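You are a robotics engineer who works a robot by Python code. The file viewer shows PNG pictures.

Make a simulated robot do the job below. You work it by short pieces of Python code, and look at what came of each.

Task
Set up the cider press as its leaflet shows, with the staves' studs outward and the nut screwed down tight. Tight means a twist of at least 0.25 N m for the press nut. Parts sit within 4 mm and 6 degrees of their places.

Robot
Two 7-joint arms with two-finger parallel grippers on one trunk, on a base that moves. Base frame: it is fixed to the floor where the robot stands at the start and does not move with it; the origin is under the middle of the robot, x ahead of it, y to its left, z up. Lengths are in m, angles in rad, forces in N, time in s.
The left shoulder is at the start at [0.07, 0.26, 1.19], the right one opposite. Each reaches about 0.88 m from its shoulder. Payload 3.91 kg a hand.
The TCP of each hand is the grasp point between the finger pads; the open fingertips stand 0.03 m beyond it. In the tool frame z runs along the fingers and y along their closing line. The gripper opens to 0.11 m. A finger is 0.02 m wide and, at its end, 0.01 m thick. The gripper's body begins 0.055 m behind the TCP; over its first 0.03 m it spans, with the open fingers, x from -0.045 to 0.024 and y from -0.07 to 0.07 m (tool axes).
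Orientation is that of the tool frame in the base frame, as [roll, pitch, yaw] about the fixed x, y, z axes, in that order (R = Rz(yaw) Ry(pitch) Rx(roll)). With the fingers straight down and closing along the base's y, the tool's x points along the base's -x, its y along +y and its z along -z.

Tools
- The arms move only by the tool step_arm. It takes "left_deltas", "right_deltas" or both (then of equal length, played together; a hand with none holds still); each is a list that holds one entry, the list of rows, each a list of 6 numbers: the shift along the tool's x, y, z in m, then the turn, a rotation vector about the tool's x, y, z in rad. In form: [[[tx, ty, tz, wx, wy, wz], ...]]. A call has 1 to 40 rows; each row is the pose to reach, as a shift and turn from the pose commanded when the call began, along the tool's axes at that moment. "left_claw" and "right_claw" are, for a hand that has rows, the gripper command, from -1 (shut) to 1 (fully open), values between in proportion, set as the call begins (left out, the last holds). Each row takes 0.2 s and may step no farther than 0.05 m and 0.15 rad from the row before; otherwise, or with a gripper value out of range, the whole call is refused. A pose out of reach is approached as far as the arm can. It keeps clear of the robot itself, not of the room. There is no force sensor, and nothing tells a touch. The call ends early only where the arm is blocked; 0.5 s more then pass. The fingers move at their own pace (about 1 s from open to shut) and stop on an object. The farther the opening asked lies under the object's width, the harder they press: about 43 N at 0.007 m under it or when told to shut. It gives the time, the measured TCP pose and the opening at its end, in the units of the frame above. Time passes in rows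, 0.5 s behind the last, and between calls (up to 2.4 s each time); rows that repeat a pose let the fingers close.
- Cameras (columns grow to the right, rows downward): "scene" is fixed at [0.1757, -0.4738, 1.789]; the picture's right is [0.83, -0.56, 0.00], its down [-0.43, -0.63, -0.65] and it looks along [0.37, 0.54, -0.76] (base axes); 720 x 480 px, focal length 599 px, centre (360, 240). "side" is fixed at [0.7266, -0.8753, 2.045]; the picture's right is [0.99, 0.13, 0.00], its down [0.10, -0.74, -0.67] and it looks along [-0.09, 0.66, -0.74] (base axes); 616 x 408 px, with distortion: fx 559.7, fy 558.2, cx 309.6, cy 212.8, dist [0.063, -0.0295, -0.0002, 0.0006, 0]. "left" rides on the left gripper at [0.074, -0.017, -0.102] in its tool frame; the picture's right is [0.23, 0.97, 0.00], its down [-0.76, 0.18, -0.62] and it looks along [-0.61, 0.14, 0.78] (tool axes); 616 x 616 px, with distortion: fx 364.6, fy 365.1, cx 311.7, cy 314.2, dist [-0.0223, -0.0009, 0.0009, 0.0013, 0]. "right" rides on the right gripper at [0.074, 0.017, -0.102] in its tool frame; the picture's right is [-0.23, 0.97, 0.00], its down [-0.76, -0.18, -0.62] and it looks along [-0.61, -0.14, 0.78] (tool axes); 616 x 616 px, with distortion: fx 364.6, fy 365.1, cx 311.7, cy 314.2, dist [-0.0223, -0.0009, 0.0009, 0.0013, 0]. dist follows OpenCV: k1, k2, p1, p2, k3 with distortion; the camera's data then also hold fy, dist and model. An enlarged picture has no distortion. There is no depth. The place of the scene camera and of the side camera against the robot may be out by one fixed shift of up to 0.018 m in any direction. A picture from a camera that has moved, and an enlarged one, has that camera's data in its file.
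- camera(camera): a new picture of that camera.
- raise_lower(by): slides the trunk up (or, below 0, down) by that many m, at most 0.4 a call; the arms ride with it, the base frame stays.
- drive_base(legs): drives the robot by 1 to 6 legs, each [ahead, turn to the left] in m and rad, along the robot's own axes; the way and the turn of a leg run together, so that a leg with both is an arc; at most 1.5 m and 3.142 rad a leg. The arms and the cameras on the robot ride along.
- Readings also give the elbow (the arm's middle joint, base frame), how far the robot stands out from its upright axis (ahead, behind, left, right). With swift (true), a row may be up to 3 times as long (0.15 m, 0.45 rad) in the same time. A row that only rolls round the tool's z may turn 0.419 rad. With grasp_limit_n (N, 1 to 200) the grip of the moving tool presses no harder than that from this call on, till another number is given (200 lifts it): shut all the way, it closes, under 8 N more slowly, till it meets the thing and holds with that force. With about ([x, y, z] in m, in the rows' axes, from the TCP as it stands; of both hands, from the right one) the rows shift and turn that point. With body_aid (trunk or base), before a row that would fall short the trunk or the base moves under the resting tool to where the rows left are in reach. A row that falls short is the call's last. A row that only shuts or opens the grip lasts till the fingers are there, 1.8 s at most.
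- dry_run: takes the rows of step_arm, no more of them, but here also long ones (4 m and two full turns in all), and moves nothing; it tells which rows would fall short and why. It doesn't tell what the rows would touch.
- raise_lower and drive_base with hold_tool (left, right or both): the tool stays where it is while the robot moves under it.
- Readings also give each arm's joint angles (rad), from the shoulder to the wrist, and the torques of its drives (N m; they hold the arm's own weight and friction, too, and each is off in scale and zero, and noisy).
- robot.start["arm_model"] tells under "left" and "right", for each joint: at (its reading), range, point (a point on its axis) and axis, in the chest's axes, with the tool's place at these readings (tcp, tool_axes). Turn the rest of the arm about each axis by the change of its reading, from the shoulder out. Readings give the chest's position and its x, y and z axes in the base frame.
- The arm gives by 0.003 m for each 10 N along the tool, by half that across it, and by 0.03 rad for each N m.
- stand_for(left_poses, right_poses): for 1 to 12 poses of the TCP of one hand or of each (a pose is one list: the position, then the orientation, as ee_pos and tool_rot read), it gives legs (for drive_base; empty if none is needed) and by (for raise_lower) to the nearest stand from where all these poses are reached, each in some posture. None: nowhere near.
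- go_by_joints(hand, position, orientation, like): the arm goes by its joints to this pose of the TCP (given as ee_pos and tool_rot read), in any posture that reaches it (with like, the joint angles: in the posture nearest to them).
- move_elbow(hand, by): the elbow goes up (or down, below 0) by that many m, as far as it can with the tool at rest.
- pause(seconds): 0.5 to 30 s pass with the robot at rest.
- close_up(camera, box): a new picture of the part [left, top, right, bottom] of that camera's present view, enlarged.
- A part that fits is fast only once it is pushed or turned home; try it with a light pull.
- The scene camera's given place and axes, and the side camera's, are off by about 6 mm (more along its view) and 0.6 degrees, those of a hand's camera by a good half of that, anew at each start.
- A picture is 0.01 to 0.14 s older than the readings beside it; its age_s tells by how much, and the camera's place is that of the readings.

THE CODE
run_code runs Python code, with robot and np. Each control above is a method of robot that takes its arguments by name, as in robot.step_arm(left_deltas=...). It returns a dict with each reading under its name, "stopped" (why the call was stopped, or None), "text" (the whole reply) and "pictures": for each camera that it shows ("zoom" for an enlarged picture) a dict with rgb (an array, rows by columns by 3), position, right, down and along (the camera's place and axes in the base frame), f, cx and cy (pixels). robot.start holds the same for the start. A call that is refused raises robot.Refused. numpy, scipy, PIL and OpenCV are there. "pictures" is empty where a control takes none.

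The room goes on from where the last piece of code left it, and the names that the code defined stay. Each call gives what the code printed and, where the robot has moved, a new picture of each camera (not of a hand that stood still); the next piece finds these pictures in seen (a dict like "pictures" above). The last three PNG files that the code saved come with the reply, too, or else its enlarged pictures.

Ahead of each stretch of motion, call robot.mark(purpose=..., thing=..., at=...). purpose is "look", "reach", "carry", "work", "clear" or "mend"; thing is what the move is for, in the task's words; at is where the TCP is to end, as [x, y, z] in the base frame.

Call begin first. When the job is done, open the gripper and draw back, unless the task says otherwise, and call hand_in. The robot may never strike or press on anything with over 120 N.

Request:
begin()

```text
The code runs in /workdir/runs/start0.
clock: 0.0
left_ee_pos: [0.563, 0.29, 1.1128]
left_tool_rot: [3.141, 0.0, 3.142]
left_width: 0.1101
left_joint angles: [2.189, 0.517, -2.047, 1.52, -1.459, 0.534, 2.477]
left_joint torques: [20.68, -3.54, 5.78, -3.27, -0.06, -0.12, -0.04]
left_elbow: [0.3575, 0.4243, 1.3771]
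right_ee_pos: [0.3997, -0.4789, 1.1419]
right_tool_rot: [-3.14, 0.0, 3.141]
right_width: 0.1098
right_joint angles: [-0.216, 2.321, 0.265, 1.979, -1.208, 0.648, 2.29]
right_joint torques: [9.16, 12.2, 7.59, -2.81, 0.02, 0.03, 0.1]
right_elbow: [0.1557, -0.5292, 1.4412]
trunk travel left (down, up): [-0.7, 0.24]
robot x, y, heading: [-0.0018, -0.0057, 0.003]
stands out: [0.616, 0.284, 0.505, 0.614]
chest position: [0.0003, 0.0001, 1.1892]
chest axes: [[1.0, 0.0, -0.0002], [0.0, 1.0, 0.0001], [0.0002, -0.0001, 1.0]]
at 0 s; pictures: scene, right, left, side
```

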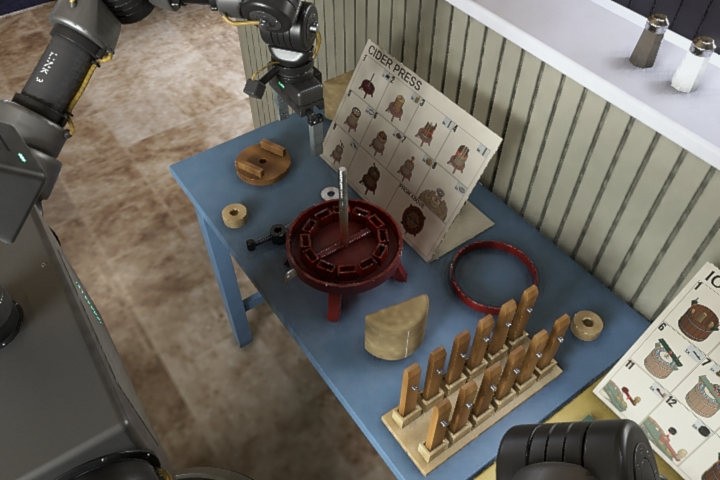

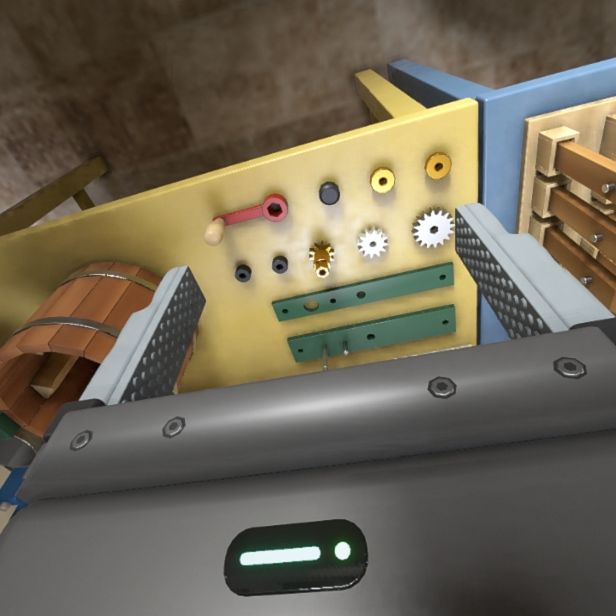

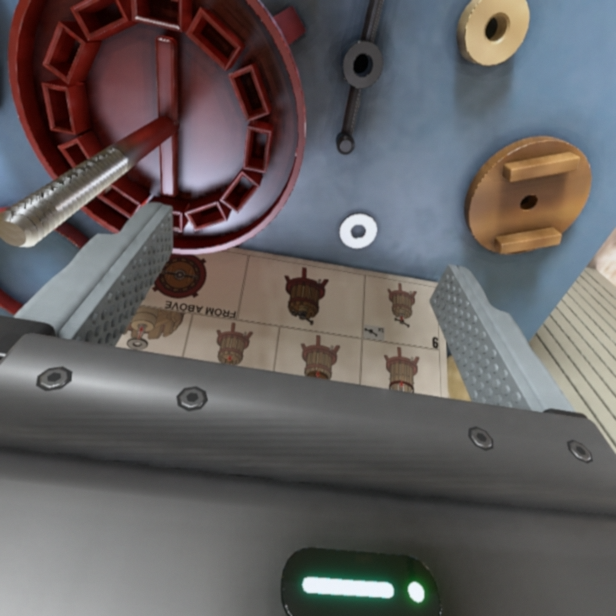

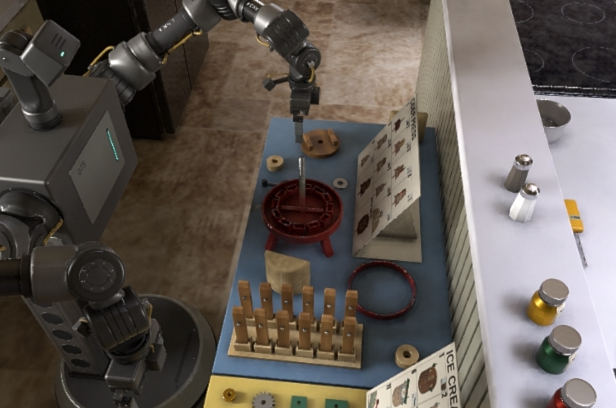

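```python
print(robot.start.keys())
print(robot.start['arm_model'])
from PIL import Image
import os
print(os.getcwd(), os.listdir('.'))
for k,v in robot.start['pictures'].items():
    print(k,{a:b for a,b in v.items() if a!='rgb'})
r=robot.close_up(camera='scene',box=[310,30,520,270])
print(r['text'], r['pictures'].keys())
z=r['pictures']['zoom']; print(z['rgb'].shape,{a:b for a,b in z.items() if a!='rgb'})
```

```text
dict_keys(['stopped', 'text', 'clock', 'left_ee_pos', 'left_tool_rot', 'left_width', 'left_joint angles', 'left_joint torques', 'left_elbow', 'right_ee_pos', 'right_tool_rot', 'right_width', 'right_joint angles', 'right_joint torques', 'right_elbow', 'trunk travel left (down, up)', 'robot x, y, heading', 'stands out', 'chest position', 'chest axes', 'pictures', 'arm_model'])
{'left': {'at': [2.18777, 0.51592, -2.04779, 1.52053, -1.45997, 0.53407, 2.47627], 'range': [[-1.15192, 2.96706], [-0.40143, 2.56563], [-2.56563, 2.56563], [0.03491, 2.51327], [-1.46608, 1.46608], [-2.00713, 2.00713], [-3.00197, 3.00197]], 'point': [[0.0698, 0.1879, 0.0001], [0.0698, 0.2602, 0.0001], [0.1503, 0.3163, 0.0572], [0.3576, 0.423, 0.1868], [0.5313, 0.2661, 0.1804], [0.5623, 0.2905, 0.1137], [0.5623, 0.2905, 0.0587]], 'axis': [[0.0, -1.0, 0.0001], [-0.5787, 0.0001, 0.8155], [-0.7094, -0.4934, -0.5034], [0.3294, 0.3993, -0.8556], [-0.6772, -0.5316, -0.5088], [-0.6175, 0.7866, 0.0001], [0.0003, 0.0001, 1.0]], 'slides': [False, False, False, False, False, False, False], 'tcp': [0.5622, 0.2905, -0.0763], 'tool_axes': [[-1.0, -0.0002, 0.0003], [-0.0002, 1.0, -0.0001], [-0.0003, -0.0001, -1.0]]}, 'right': {'at': [-0.21642, 2.32146, 0.26494, 1.97955, -1.20759, 0.64769, 2.28987], 'range': [[-1.15192, 2.96706], [-0.40143, 2.56563], [-2.56563, 2.56563], [0.03491, 2.51327], [-1.46608,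 1.46608], [-2.00713, 2.00713], [-3.00197, 3.00197]], 'point': [[0.0698, -0.1877, 0.0001], [0.0698, -0.2601, 0.0001], [0.0864, -0.3431, 0.0757], [0.1557, -0.5312, 0.2516], [0.368, -0.4443, 0.2046], [0.3988, -0.4795, 0.1428], [0.3988, -0.4795, 0.0878]], 'axis': [[0.0, -1.0, 0.0001], [-0.9767, 0.0, 0.2146], [0.1464, -0.7311, 0.6663], [-0.1043, 0.6584, 0.7454], [0.5253, -0.5999, 0.6035], [0.7524, 0.6587, 0.0], [0.0001, -0.0001, -1.0]], 'slides': [False, False, False, False, False, False, False], 'tcp': [0.3988, -0.4795, -0.0472], 'tool_axes': [[-1.0, -0.0001, -0.0001], [-0.0001, 1.0, -0.0001], [0.0001, -0.0001, -1.0]]}}
/workdir/runs/start0 ['now.json', '.link', '.new', '.mark', '.shown', 'printed.txt', 'pics']
scene {'position': array([ 0.1757, -0.4738,  1.789 ]), 'right': array([ 0.8267, -0.5626,  0.    ]), 'down': array([-0.4278, -0.6287, -0.6494]), 'along': array([ 0.3653,  0.5368, -0.7605]), 'f': 598.7, 'cx': 360.0, 'cy': 240.0, 'age_s': 0.04}
right {'position': array([ 0.3257, -0.4634,  1.2453]), 'right': array([ 2.276e-01,  9.738e-01, -6.000e-04]), 'down': array([ 0.7622, -0.1777,  0.6225]), 'along': array([ 0.6061, -0.1422, -0.7826]), 'f': 364.6, 'cx': 311.7, 'cy': 314.2, 'fy': 365.1, 'dist': array([-0.0223, -0.0009,  0.0009,  0.0013,  0.    ]), 'model': 'radial', 'age_s': 0.04}
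left {'position': array([0.4883, 0.2729, 1.2143]), 'right': array([-2.263e-01,  9.741e-01, -7.000e-04]), 'down': array([0.7614, 0.1773, 0.6236]), 'along': array([ 0.6075,  0.1406, -0.7818]), 'f': 364.6, 'cx': 311.7, 'cy': 314.2, 'fy': 365.1, 'dist': array([-0.0223, -0.0009,  0.0009,  0.0013,  0.    ]), 'model': 'radial', 'age_s': 0.031}
side {'position': array([ 0.7266, -0.8753,  2.045 ]), 'right': array([0.9914, 0.1306, 0.    ]), 'down': array([ 0.097 , -0.7363, -0.6697]), 'along': array([-0.0875,  0.6639, -0.7426]), 'f': 559.7, 'cx': 309.6, 'cy': 212.8, 'fy': 558.2, 'dist': array([ 0.063 , -0.0295, -0.0002,  0.0006,  0.    ]), 'model': 'radial', 'age_s': 0.033}
2.00 times; it has an f, cx and cy of its own dict_keys(['zoom'])
(480, 720, 3) {'position': array([ 0.1757, -0.4738,  1.789 ]), 'right': array([ 0.8267, -0.5626,  0.    ]), 'down': array([-0.4278, -0.6287, -0.6494]), 'along': array([ 0.3653,  0.5368, -0.7605]), 'f': 1197.4, 'cx': 250.0, 'cy': 420.0, 'age_s': 0.04}
at 0 s; pictures: 002_zoom.png
```

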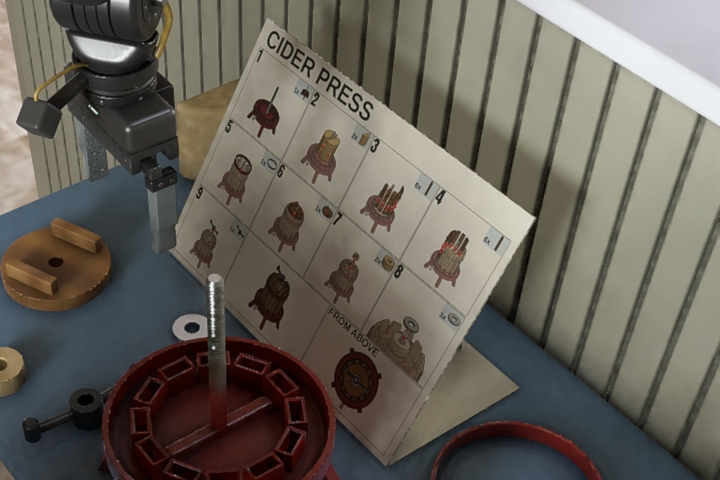

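```python
import cv2
def zoom(cam,box,name=None):
    r=robot.close_up(camera=cam,box=box)
    z=r['pictures']['zoom']
    if name: Image.fromarray(z['rgb']).save(name)
    return z
Z=[]
for b in [[345,60,435,120],[395,85,485,145],[420,125,510,185]]:
    Z.append(zoom('scene',b))
```

```text
at 0 s; pictures: 003_zoom.png, 004_zoom.png, 005_zoom.png
```

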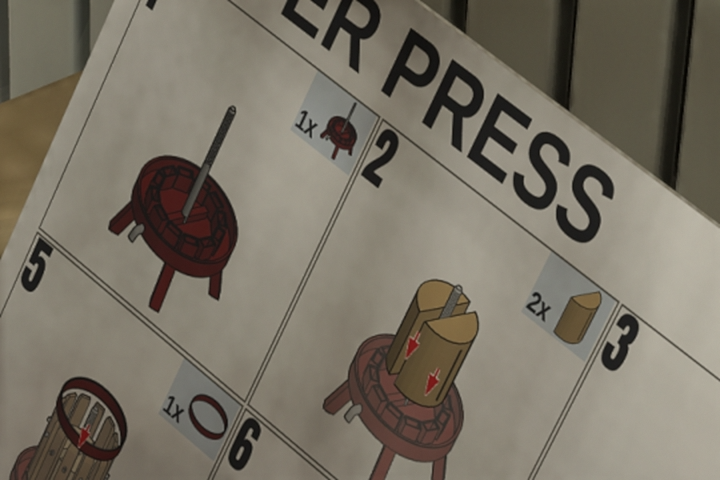

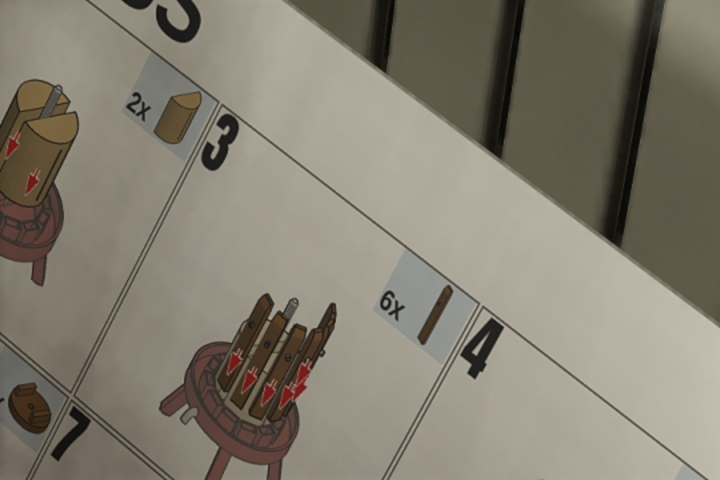

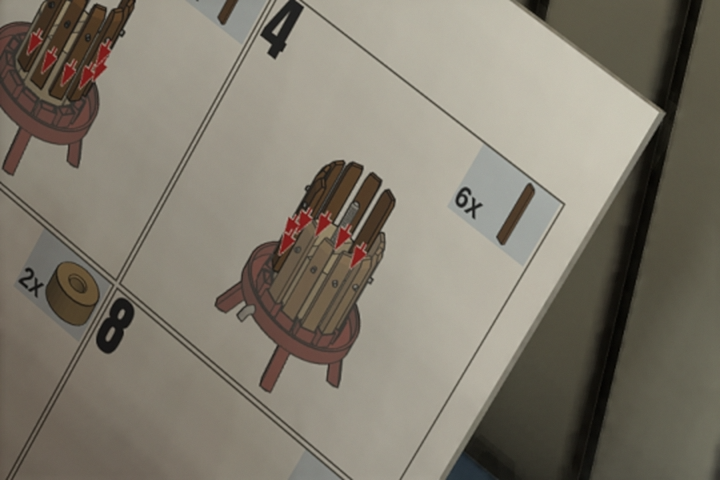

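```python
for b in [[325,95,415,155],[375,135,465,195],[320,135,410,200]]:
    Z.append(zoom('scene',b))
```

```text
at 0 s; pictures: 006_zoom.png, 007_zoom.png, 008_zoom.png
```

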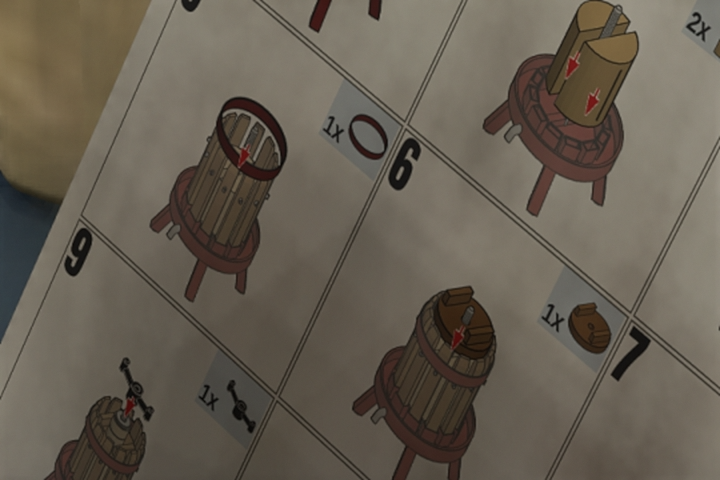

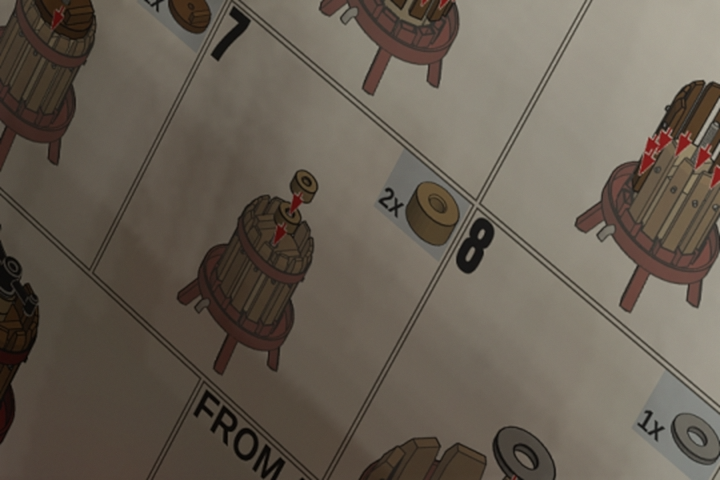

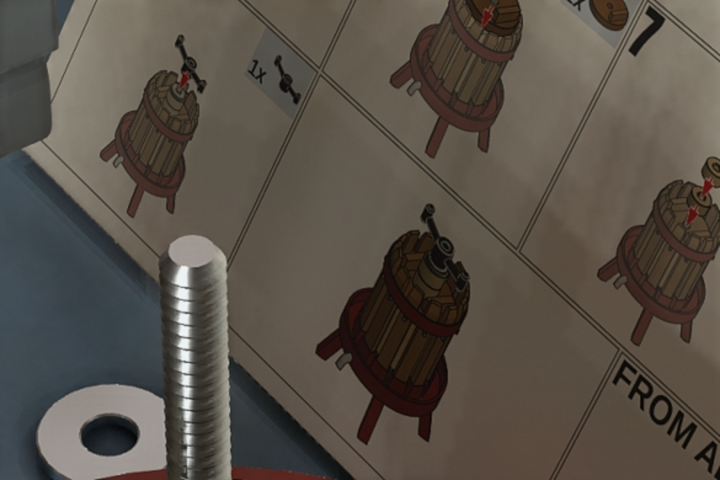

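```python
for b in [[380,175,470,245],[400,175,460,215]]:
    Z.append(zoom('scene',b))
z=zoom('left',[90,230,470,430])
Image.fromarray(z['rgb'][::-1,::-1]).save('a.png')
for i in (-1,-2): Image.fromarray(Z[i]['rgb']).save(f'b{i}.png')
```

```text
at 0 s; pictures: a.png, b-1.png, b-2.png
```

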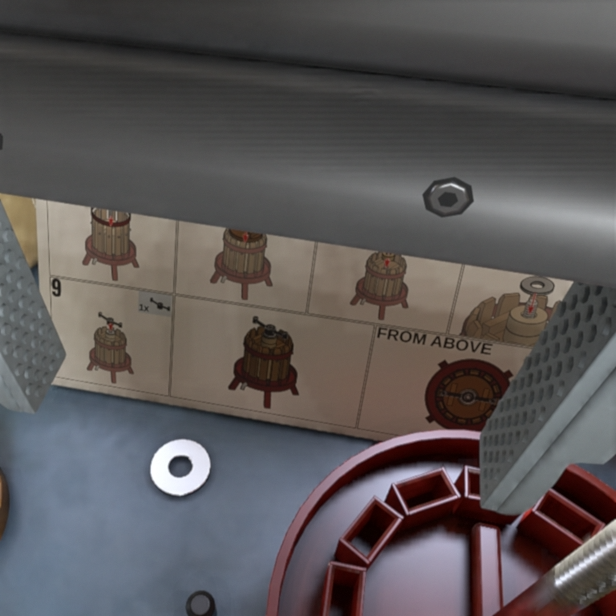

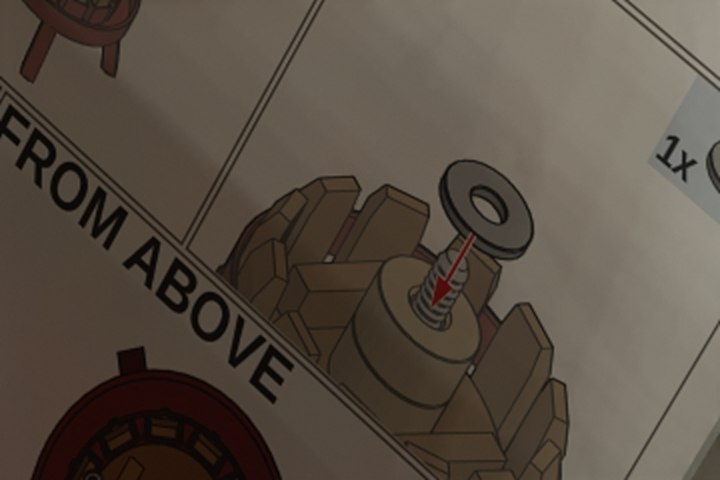

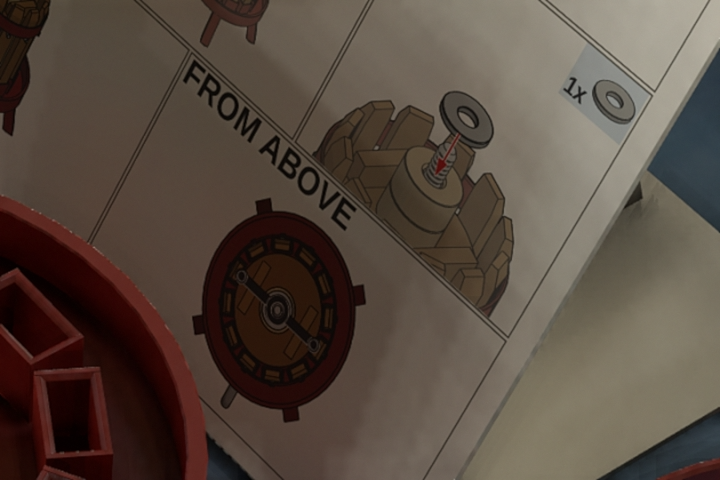

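```python
S_base=zoom('scene',[270,160,420,330])
S_rack=zoom('scene',[370,275,610,480])
S_left=zoom('scene',[200,130,360,280])
```

```text
at 0 s; pictures: 012_zoom.png, 013_zoom.png, 014_zoom.png
```

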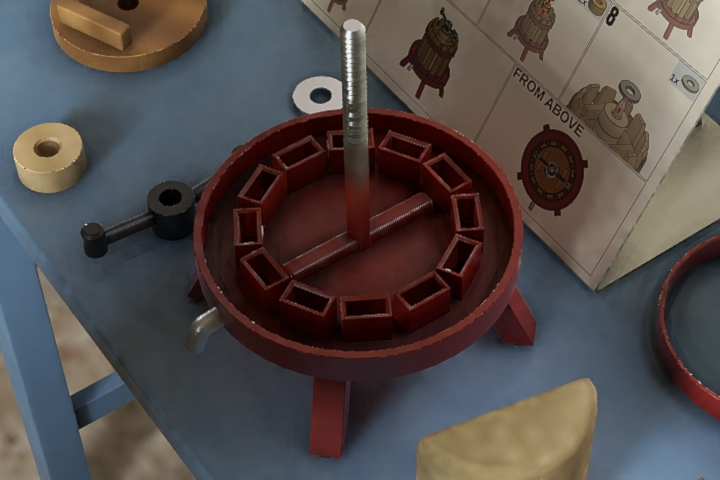

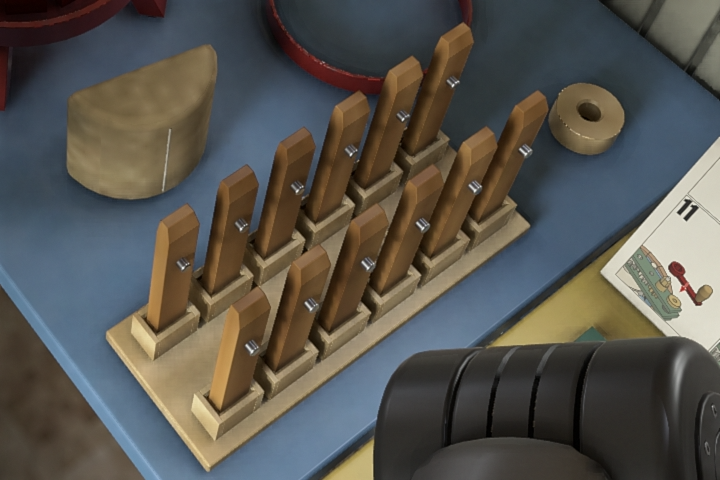

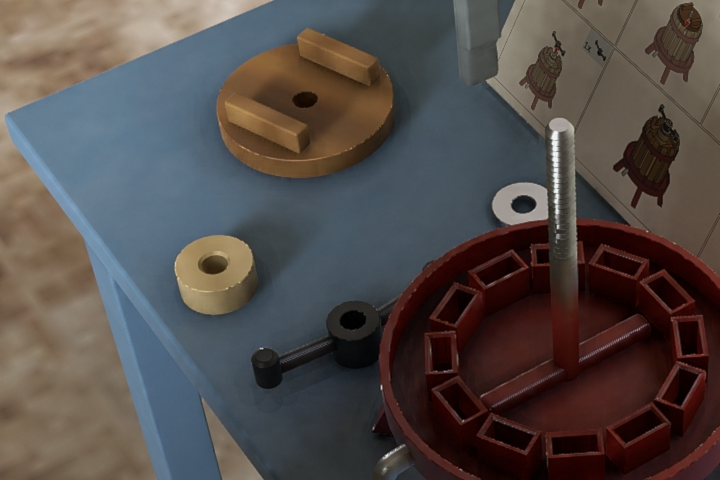

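```python
D_base=zoom('side',[240,150,370,265])
D_rack=zoom('side',[215,245,385,380])
D_left=zoom('side',[250,95,450,215])
```

```text
at 0 s; pictures: 015_zoom.png, 016_zoom.png, 017_zoom.png
```

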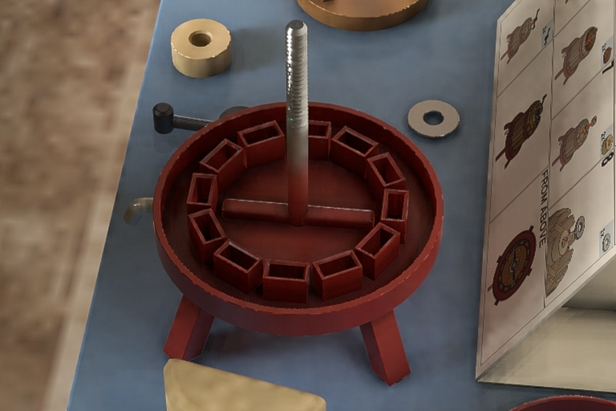

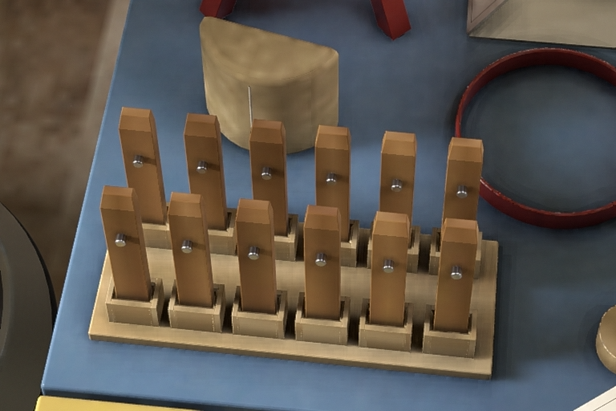

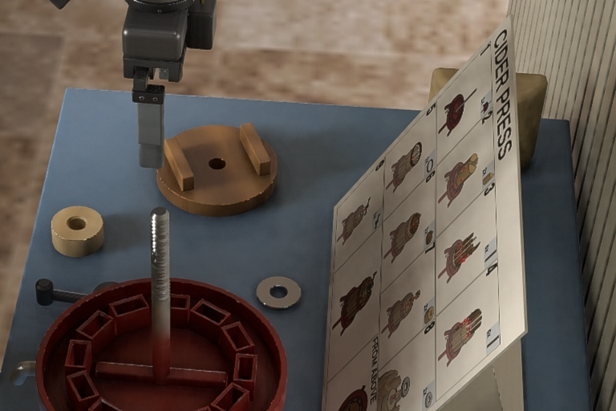

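```python
from scipy.spatial.transform import Rotation as Rot
from scipy.optimize import least_squares
import json,pickle
def camR(c): return np.array([c['right'],c['down'],c['along']]).T
def orth(M):
    u,s,vt=np.linalg.svd(M); return u@vt
def ray(c,uv):
    fx=c['f']; fy=c.get('fy',fx)
    if 'dist' in c and c['dist'] is not None:
        K=np.array([[fx,0,c['cx']],[0,fy,c['cy']],[0,0,1.]])
        p=cv2.undistortPoints(np.array([[uv]],float),K,np.array(c['dist'],float))[0,0]
    else: p=np.array([(uv[0]-c['cx'])/fx,(uv[1]-c['cy'])/fy])
    d=camR(c)@np.array([p[0],p[1],1.]); return np.array(c['position'],float),d/np.linalg.norm(d)
def proj(c,P):
    P=np.atleast_2d(np.array(P,float)); q=(P-c['position'])@camR(c)
    x=q[:,0]/q[:,2]; y=q[:,1]/q[:,2]
    if 'dist' in c and c['dist'] is not None:
        k1,k2,p1,p2,k3=c['dist']; r2=x*x+y*y; g=1+k1*r2+k2*r2**2+k3*r2**3
        x,y=x*g+2*p1*x*y+p2*(r2+2*x*x), y*g+p1*(r2+2*y*y)+2*p2*x*y
    return np.stack([c['f']*x+c['cx'],c.get('fy',c['f'])*y+c['cy']],1)
def onz(c,uv,z):
    o,d=ray(c,uv); return o+d*(z-o[2])/d[2]
def tri(*obs):
    A=np.zeros((3,3));b=np.zeros(3);rs=[ray(c,uv) for c,uv in obs]
    for o,d in rs:
        M=np.eye(3)-np.outer(d,d);A+=M;b+=M@o
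    P=np.linalg.solve(A,b)
    return P,[round(float(np.linalg.norm(np.cross(P-o,d)))*1000,1) for o,d in rs]
np.set_printoptions(precision=4,suppress=True,linewidth=150)
P0=robot.start['pictures']
print('spindle top',tri((S_base,(352,25)),(D_base,(296,24)),(P0['left'],(12,233))))
print('washer',tri((S_base,(320,95)),(D_base,(433,117)),(P0['left'],(358,230))))
print('block',tri((S_base,(47,148)),(D_base,(201,39)),(P0['left'],(497,25))))
print('plate',tri((S_left,(305,99)),(D_left,(217,163)),(P0['left'],(528,202))))
print('nut',tri((S_left,(353,319)),(P0['left'],(363,65))))
print('table corner',tri((S_left,(5,115)),(D_left,(66,89))))
print('stave0',tri((S_rack,(176,213)),(D_rack,(136,110))))
print('stave5',tri((S_rack,(455,31)),(D_rack,(466,140))))
print('stave6',tri((S_rack,(246,296)),(D_rack,(118,189))))
print('stave11',tri((S_rack,(528,100)),(D_rack,(461,221))))
print('cake',tri((S_rack,(211,45)),(D_rack,(338,51))),tri((S_rack,(68,97)),(D_rack,(204,17))))
print('rack',tri((S_rack,(207,466)),(D_rack,(89,333))),tri((S_rack,(530,224)),(D_rack,(492,373))))
print(open('now.json').read()[:1500])
```

```text
spindle top (array([0.5736, 0.1711, 1.0868]), [3.9, 5.3, 2.6])
washer (array([0.6626, 0.3667, 0.8141]), [4.2, 4.6, 2.8])
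block (array([0.4492, 0.4191, 0.8332]), [2.8, 5.3, 2.7])
plate (array([0.5792, 0.5285, 0.8365]), [2.3, 4.0, 2.6])
nut (array([0.5044, 0.3212, 0.8361]), [0.9, 0.9])
table corner (array([0.3934, 0.6437, 0.8267]), [3.8, 3.8])
stave0 (array([ 0.4817, -0.16  ,  0.9932]), [2.2, 2.2])
stave5 (array([ 0.7281, -0.1568,  0.995 ]), [1.2, 1.2])
stave6 (array([ 0.4831, -0.2282,  0.9916]), [2.4, 2.4])
stave11 (array([ 0.73  , -0.2242,  0.992 ]), [1.0, 1.0])
cake (array([ 0.617 , -0.0339,  0.9228]), [1.4, 1.4]) (array([ 0.5015, -0.0118,  0.9219]), [2.1, 2.1])
rack (array([ 0.4492, -0.2558,  0.8191]), [2.4, 2.4]) (array([ 0.7656, -0.2511,  0.8227]), [1.4, 1.4])
{"scene": "pics/001_scene", "right": "pics/001_right", "left": "pics/001_left", "side": "pics/001_side"}
at 0 s; pictures: none, as the robot has not moved
```

```python
import time
t=time.time()
A1=zoom('scene',[286,195,406,275],'a1.png')
A2=zoom('side',[252,175,355,243],'a2.png')
A3=zoom('left',[0,0,320,320],'a3.png')
print(time.time()-t)
for a in (A1,A2,A3): print(a['f'],a['cx'],a['cy'],a['rgb'].shape,a.keys())
```

```text
5.745368719100952
3592.1 444.0 270.0 (480, 720, 3) dict_keys(['position', 'right', 'down', 'along', 'f', 'cx', 'cy', 'age_s', 'rgb'])
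3348.9 344.6 228.0 (411, 616, 3) dict_keys(['position', 'right', 'down', 'along', 'f', 'cx', 'cy', 'age_s', 'rgb'])
671.3 600.7 604.8 (616, 616, 3) dict_keys(['position', 'right', 'down', 'along', 'f', 'cx', 'cy', 'age_s', 'rgb'])
at 0 s; pictures: a1.png, a2.png, a3.png
```

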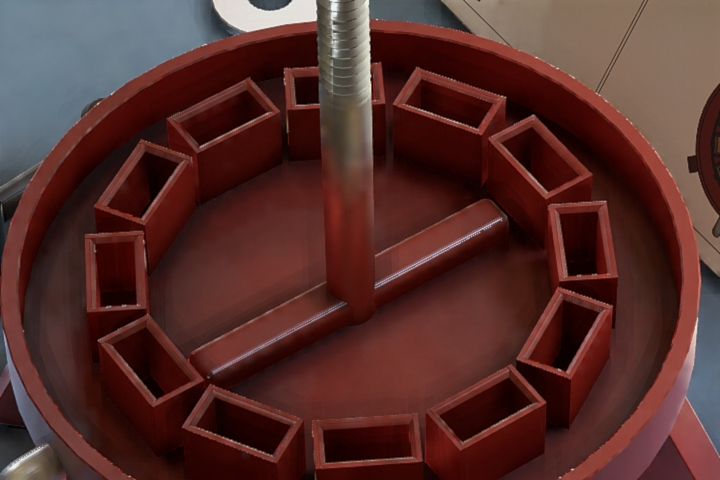

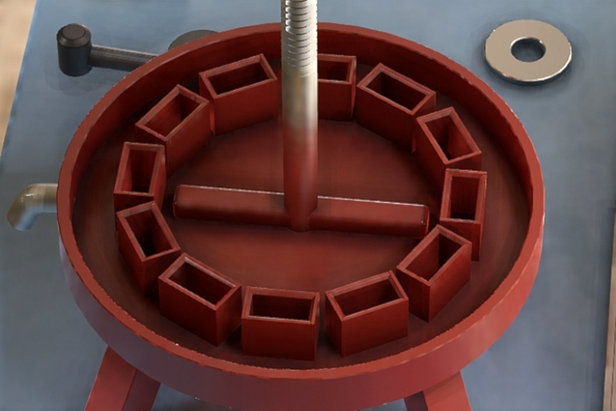

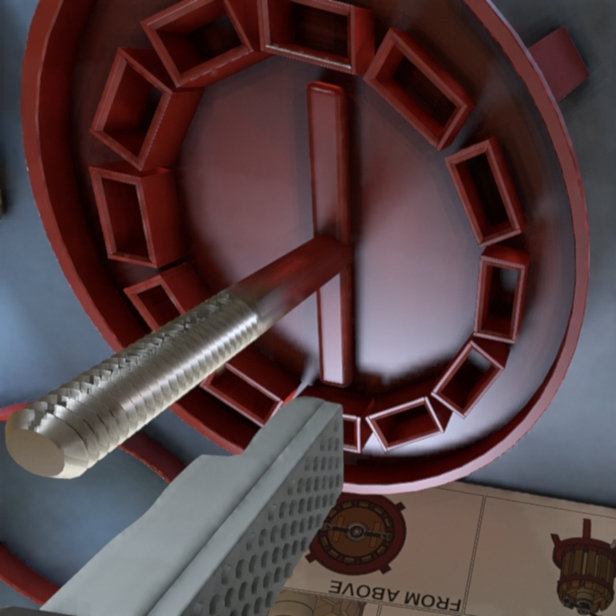

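```python
SZ={'scene':(720,480),'side':(616,408),'left':(616,616),'right':(616,616)}
def mosaic(cam,box,k=6):
    W,H=SZ[cam]; tw,th=W/k,H/k
    l,t,r,b=box
    nx=int(np.ceil((r-l-tw)/(tw*0.94)))+1 if r-l>tw else 1
    ny=int(np.ceil((b-t-th)/(th*0.94)))+1 if b-t>th else 1
    tiles=[]
    for y in (np.linspace(t,b-th,ny) if ny>1 else [min(max((t+b-th)/2,0),H-th)]):
        for x in (np.linspace(l,r-tw,nx) if nx>1 else [min(max((l+r-tw)/2,0),W-tw)]):
            tiles.append(zoom(cam,[float(x),float(y),float(x+tw),float(y+th)]))
    F=float(np.median([z['f'] for z in tiles]))
    x0=min(-z['cx']/z['f'] for z in tiles);x1=max((z['rgb'].shape[1]-z['cx'])/z['f'] for z in tiles)
    y0=min(-z['cy']/z['f'] for z in tiles);y1=max((z['rgb'].shape[0]-z['cy'])/z['f'] for z in tiles)
    cx,cy=-x0*F,-y0*F; Wm,Hm=int((x1-x0)*F),int((y1-y0)*F)
    acc=np.zeros((Hm,Wm,3),np.float32);wt=np.zeros((Hm,Wm),np.float32)
    for z in tiles:
        s=F/z['f']; h,w=z['rgb'].shape[:2]
        # continuous pixel coords (pixel i covers i..i+1)
        M=np.array([[s,0,cx-s*z['cx']+0.5*s-0.5],[0,s,cy-s*z['cy']+0.5*s-0.5]])
        yy,xx=np.mgrid[0:h,0:w]; m=np.minimum(np.minimum(xx,w-1-xx),np.minimum(yy,h-1-yy)).clip(0,20).astype(np.float32)+1e-3
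        m2=cv2.warpAffine(m,M,(Wm,Hm)); acc+=cv2.warpAffine(z['rgb'].astype(np.float32),M,(Wm,Hm),flags=cv2.INTER_CUBIC,borderMode=cv2.BORDER_REPLICATE)*m2[...,None]; wt+=m2
    img=(acc/np.maximum(wt,1e-6)[...,None]).clip(0,255).astype(np.uint8)
    z=tiles[0]
    # store with index coords (pixel centre = integer)
    return dict(cam=cam,position=np.array(z['position']),right=np.array(z['right']),down=np.array(z['down']),along=np.array(z['along']),f=F,cx=cx-0.5,cy=cy-0.5,rgb=img)
V={}
t=time.time()
V['scene0']=mosaic('scene',[165,60,650,480]); print(time.time()-t)
V['side0']=mosaic('side',[210,105,460,400]); print(time.time()-t)
for k in V: print(k,V[k]['rgb'].shape,V[k]['f'])
Image.fromarray(V['scene0']['rgb']).resize((1455,1260)).save('m1.png')
```

```text
56.47544240951538
78.46942448616028
scene0 (2520, 2910, 3) 3592.1
side0 (1773, 1498, 3) 3365.1
at 0 s; pictures: m1.png
```

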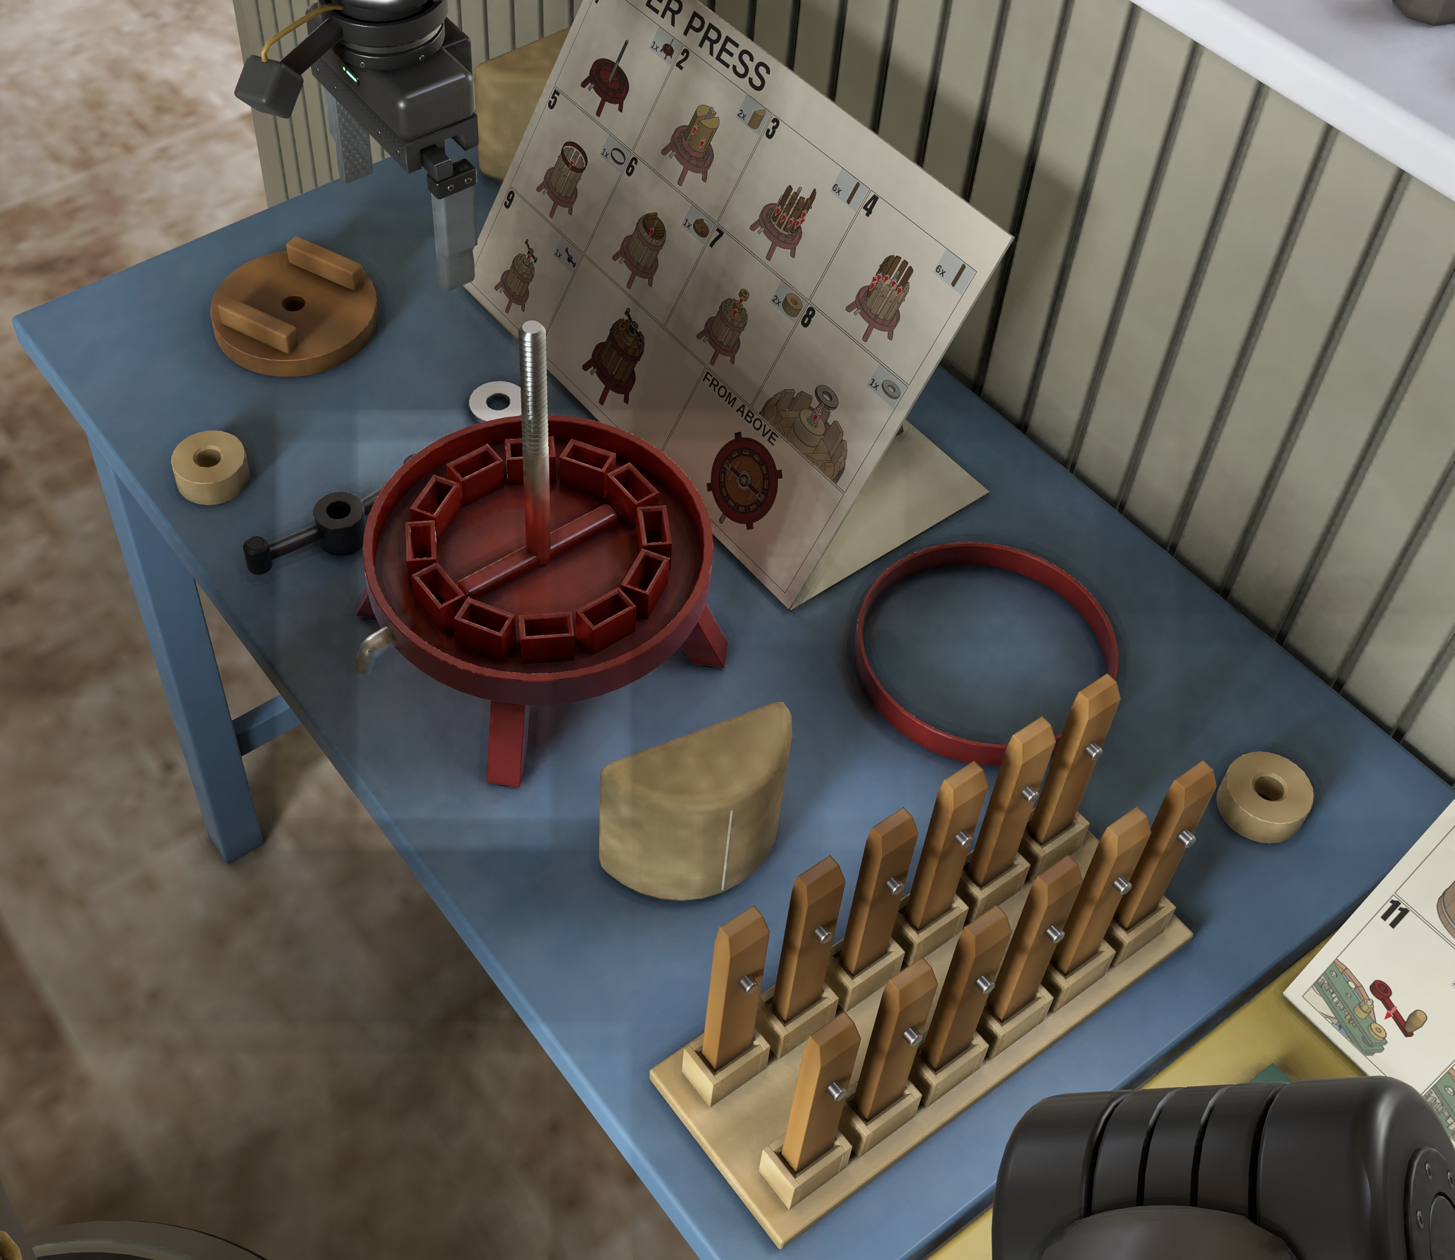

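```python
V['left0']=mosaic('left',[0,0,616,400],k=4)
V['right0']=mosaic('right',[60,80,616,400],k=4)
V['scene0h']=mosaic('scene',[235,20,345,160])
V['side0h']=mosaic('side',[255,55,335,150])
V['side0r']=mosaic('side',[90,340,160,408])
for k in V: print(k,V[k]['rgb'].shape,V[k]['f'])
pickle.dump(V,open('V.pkl','wb'))
for k,n in (('left0','m1.png'),('right0','m2.png')):
    im=Image.fromarray(V[k]['rgb']); im.resize((im.width//2,im.height//2)).save(n)
```

```text
scene0 (2520, 2910, 3) 3592.1
side0 (1773, 1498, 3) 3365.1
left0 (1606, 2471, 3) 1404.1
right0 (1285, 2230, 3) 1425.6
scene0h (840, 720, 3) 3592.1
side0h (572, 616, 3) 3366.5
side0r (411, 616, 3) 3391.1
at 0 s; pictures: m1.png, m2.png
```

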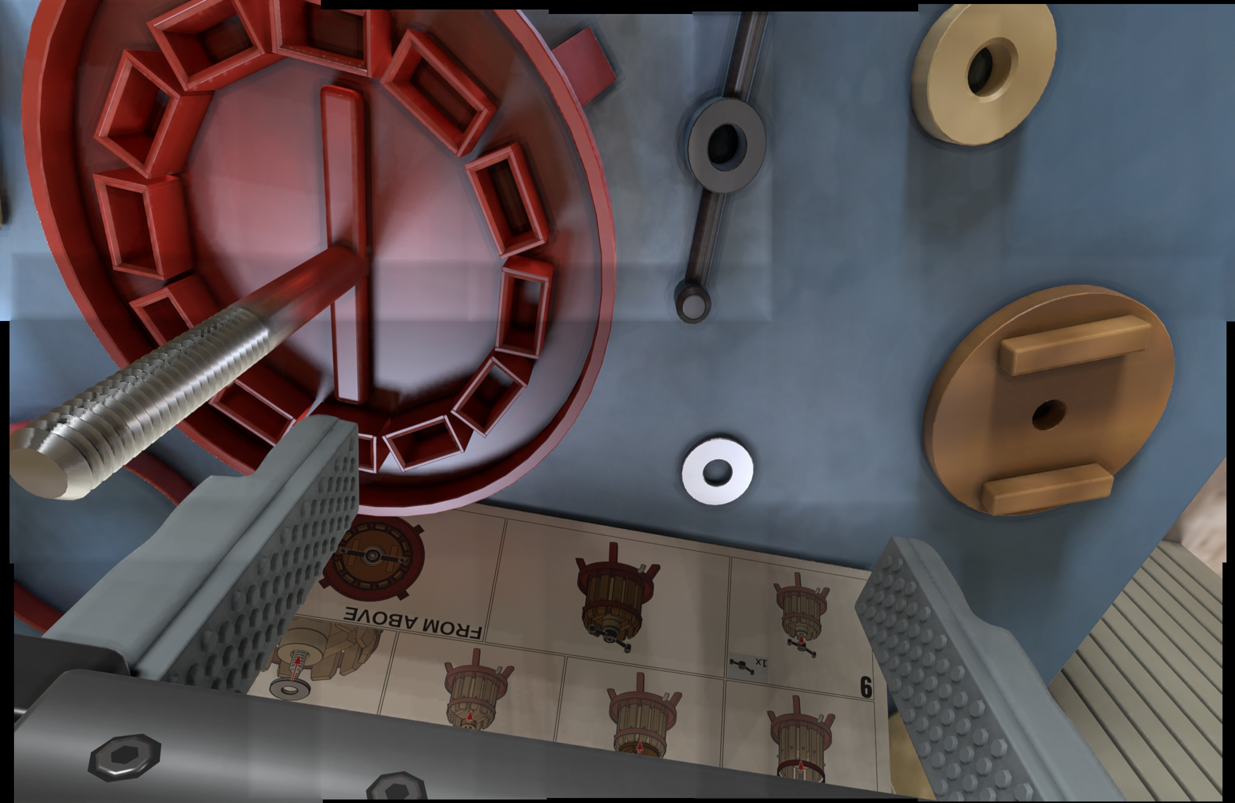

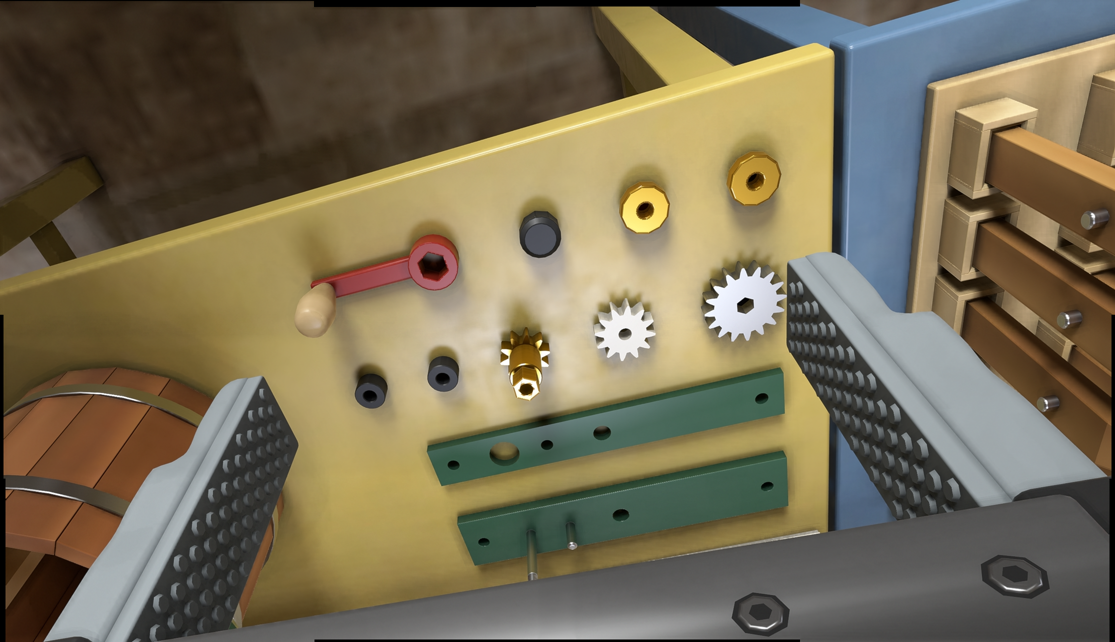

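```python
from PIL import ImageDraw, ImageFont
try: FONT=ImageFont.load_default(size=13)
except Exception: FONT=ImageFont.load_default()
def enh(a,gam=0.7):
    return (255*(a/255.)**gam).astype(np.uint8)
def show(v,box,name,s=None,lines=None,pts=None,gam=0.75,tick=None,ret=False):
    l,t,r,b=[int(round(x)) for x in box]
    if s is None: s=min(1200/(r-l),1100/(b-t))
    W,H=int((r-l)*s),int((b-t)*s)
    M=np.array([[s,0,-l*s],[0,s,-t*s]],float)
    a=cv2.warpAffine(v['rgb'],M,(W,H),flags=cv2.INTER_CUBIC)
    a=np.ascontiguousarray(enh(a,gam))
    for L in (lines or []):
        q=(proj(v,L)-[l,t])*s
        cv2.polylines(a,[np.round(q*16).astype(np.int32)],False,(0,255,0),1,cv2.LINE_AA,4)
    im=Image.fromarray(a); d=ImageDraw.Draw(im)
    if pts is not None:
        for q in (proj(v,pts)-[l,t])*s:
            d.line([q[0]-4,q[1],q[0]+4,q[1]],fill=(0,255,255)); d.line([q[0],q[1]-4,q[0],q[1]+4],fill=(0,255,255))
    if ret: return im
    im.save(name)
def ortho(v,c,half,z,res=0.00025,gam=0.7,lines=None,grid=0.01):
    # image right = +x, up = +y
    n=int(2*half/res); g=(np.arange(n)-n/2)*res
    X,Y=np.meshgrid(c[0]+g,c[1]-g)
    uv=proj(v,np.stack([X.ravel(),Y.ravel(),np.full(X.size,z)],1)).astype(np.float32).reshape(n,n,2)
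    a=np.ascontiguousarray(enh(cv2.remap(v['rgb'],uv[...,0],uv[...,1],cv2.INTER_CUBIC),gam))
    for L in (lines or []):
        L=np.array(L); q=np.stack([(L[:,0]-c[0])/res+n/2,-(L[:,1]-c[1])/res+n/2],1)
        cv2.polylines(a,[np.round(q*16).astype(np.int32)],False,(0,255,0),1,cv2.LINE_AA,4)
    return a
for k,n in (('scene0','m1.png'),('side0','m2.png'),('left0','m3.png')):
    Image.fromarray(ortho(V[k],(0.573,0.171),0.125,0.905)).save(n)
```

```text
at 0 s; pictures: m1.png, m2.png, m3.png
```

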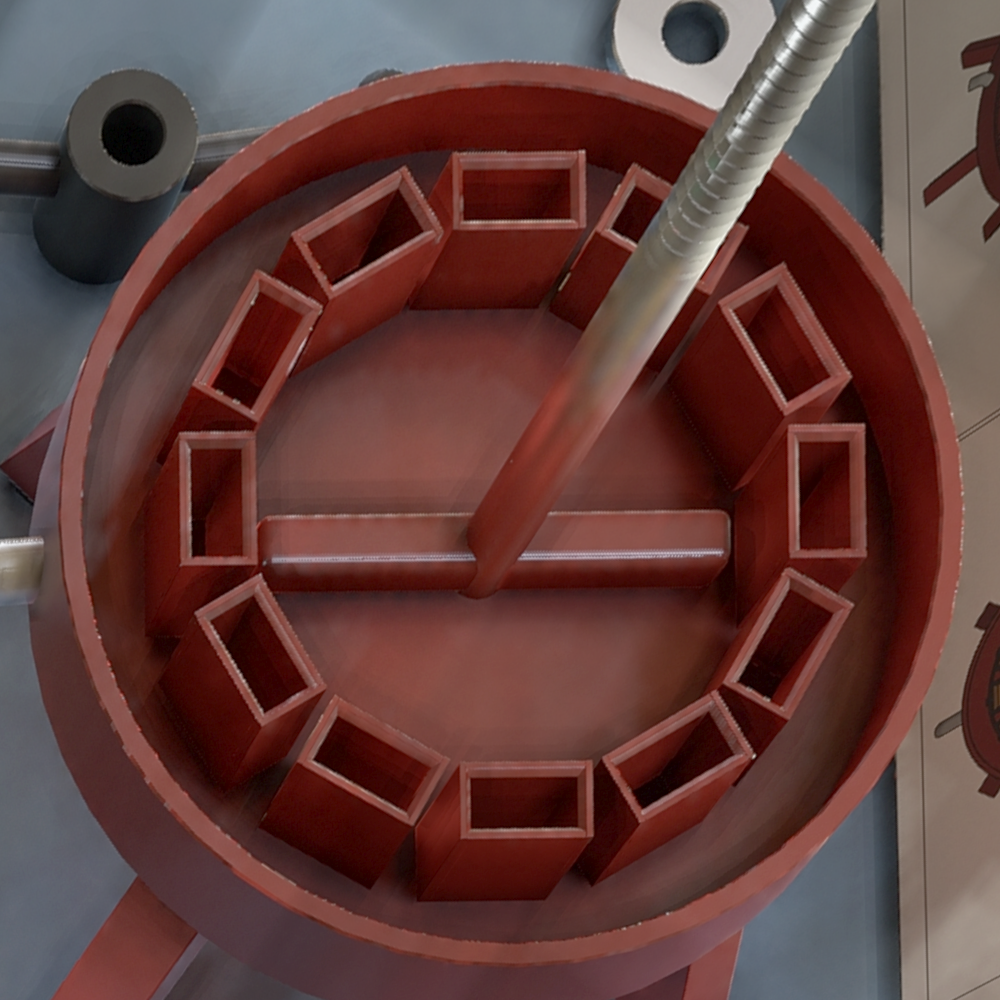

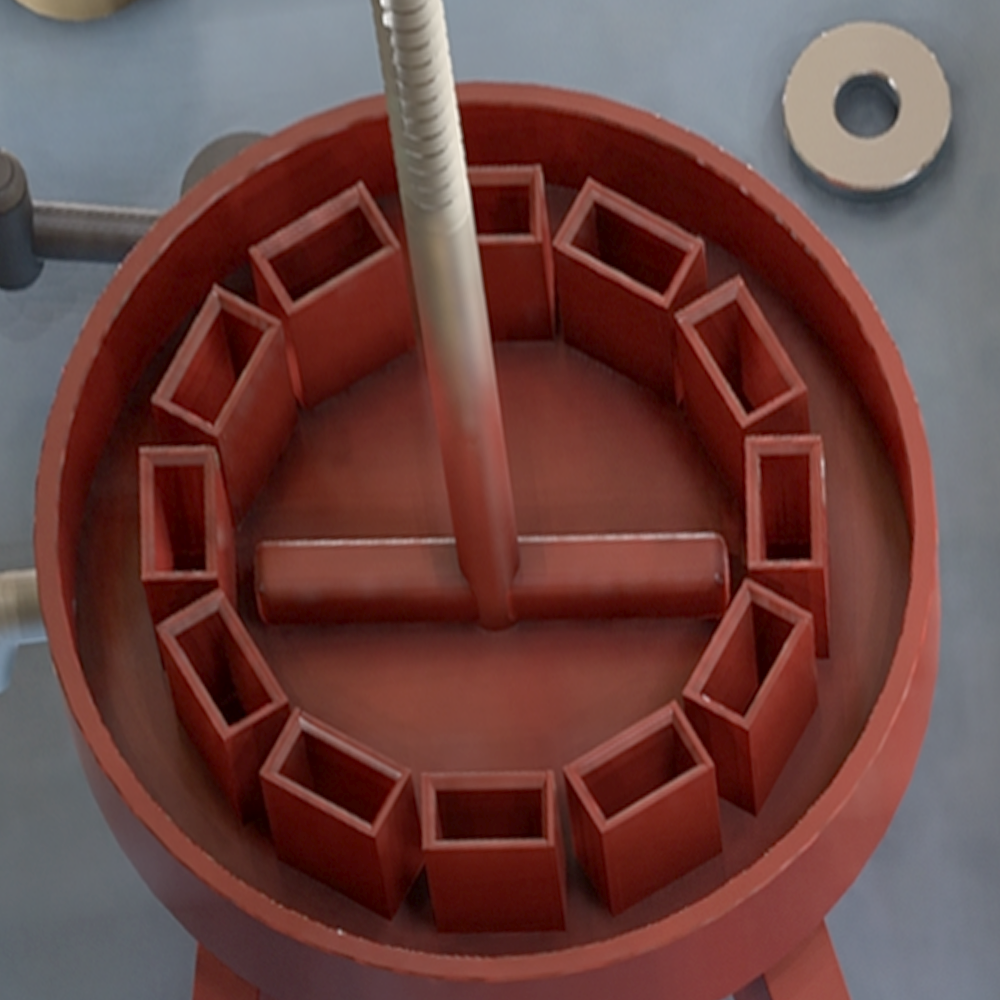

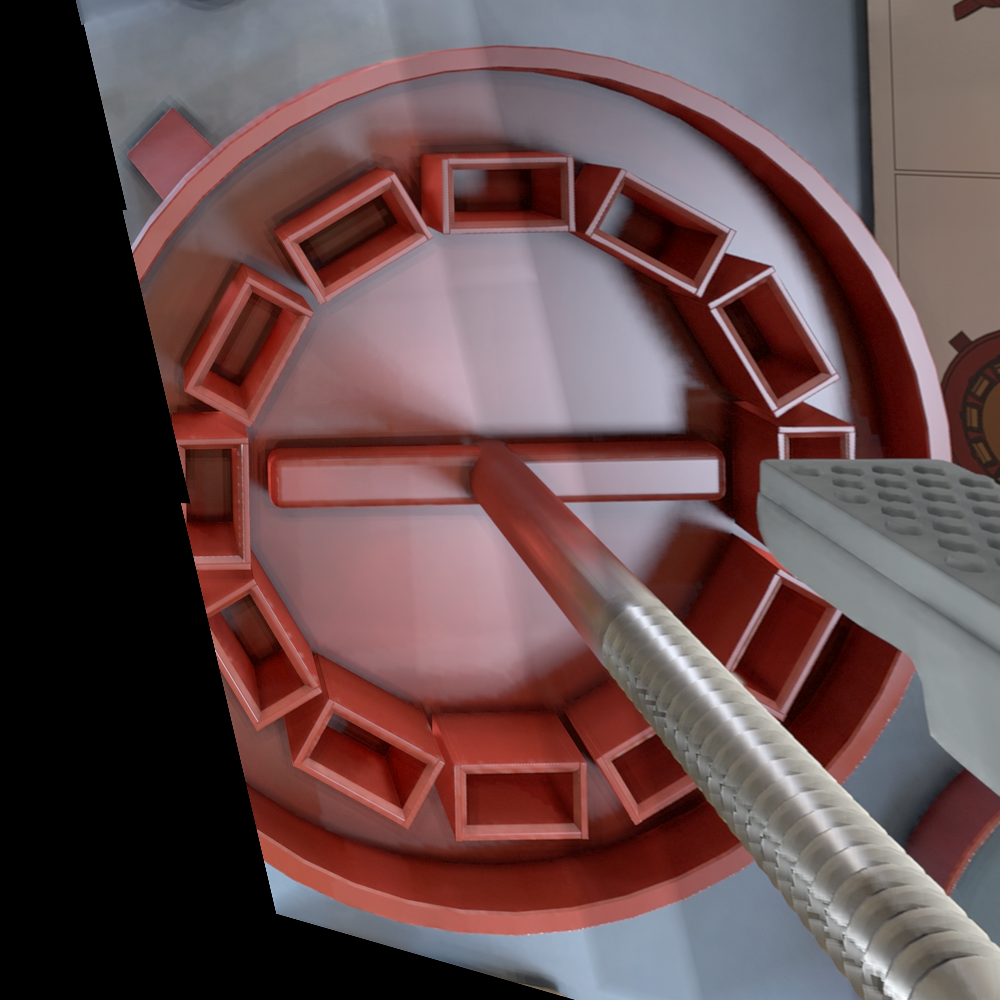

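```python
def RPY(r): return Rot.from_euler('xyz',r).as_matrix()
def state(r):
    return {h:dict(p=np.array(r[h+'_ee_pos'],float),R=RPY(r[h+'_tool_rot']),w=r[h+'_width'],q=np.array(r[h+'_joint angles']),tq=np.array(r[h+'_joint torques'])) for h in ('left','right') if h+'_ee_pos' in r}
ST=state(robot.start)
print(robot.start['left_ee_pos'],robot.start['left_tool_rot'],robot.start['right_tool_rot'])
for k in V: V[k]['st']=ST
def fing(s,w=None):
    w=s['w'] if w is None else w
    L=[]
    for sg in (-1,1):
        y=sg*w/2
        L.append(np.array([[0.01,y,-0.03],[0.01,y,0.03],[-0.01,y,0.03],[-0.01,y,-0.03]]))
        L.append(np.array([[0.01,y,0.03],[0.01,y+sg*0.01,0.03]]))
    return [l@s['R'].T+s['p'] for l in L]
show(V['left0'],[0,700,2471,1606],'m1.png',s=0.6,lines=fing(ST['left']))
show(V['right0'],[0,400,2230,1285],'m2.png',s=0.66,lines=fing(ST['right']))
v=V['scene0h']; show(v,[0,0,720,840],'m3.png',s=1.3,lines=fing(ST['left']))
for h in ('left','right'):
    v=V[h+'0']; s=ST[h]; print(h,s['R'].T@(v['position']-s['p'])); print(s['R'].T@camR(v))
```

```text
[0.563, 0.29, 1.1128] [3.141, 0.0, 3.142] [-3.14, 0.0, 3.141]
left [ 0.0747 -0.017  -0.1015]
[[ 0.2259 -0.7615 -0.6076]
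 [ 0.9742  0.1774  0.1399]
 [ 0.0013 -0.6235  0.7819]]
right [ 0.074   0.0153 -0.1034]
[[-0.227  -0.7623 -0.6062]
 [ 0.9739 -0.1782 -0.1406]
 [-0.001  -0.6222  0.7828]]
at 0 s; pictures: m1.png, m2.png, m3.png
```

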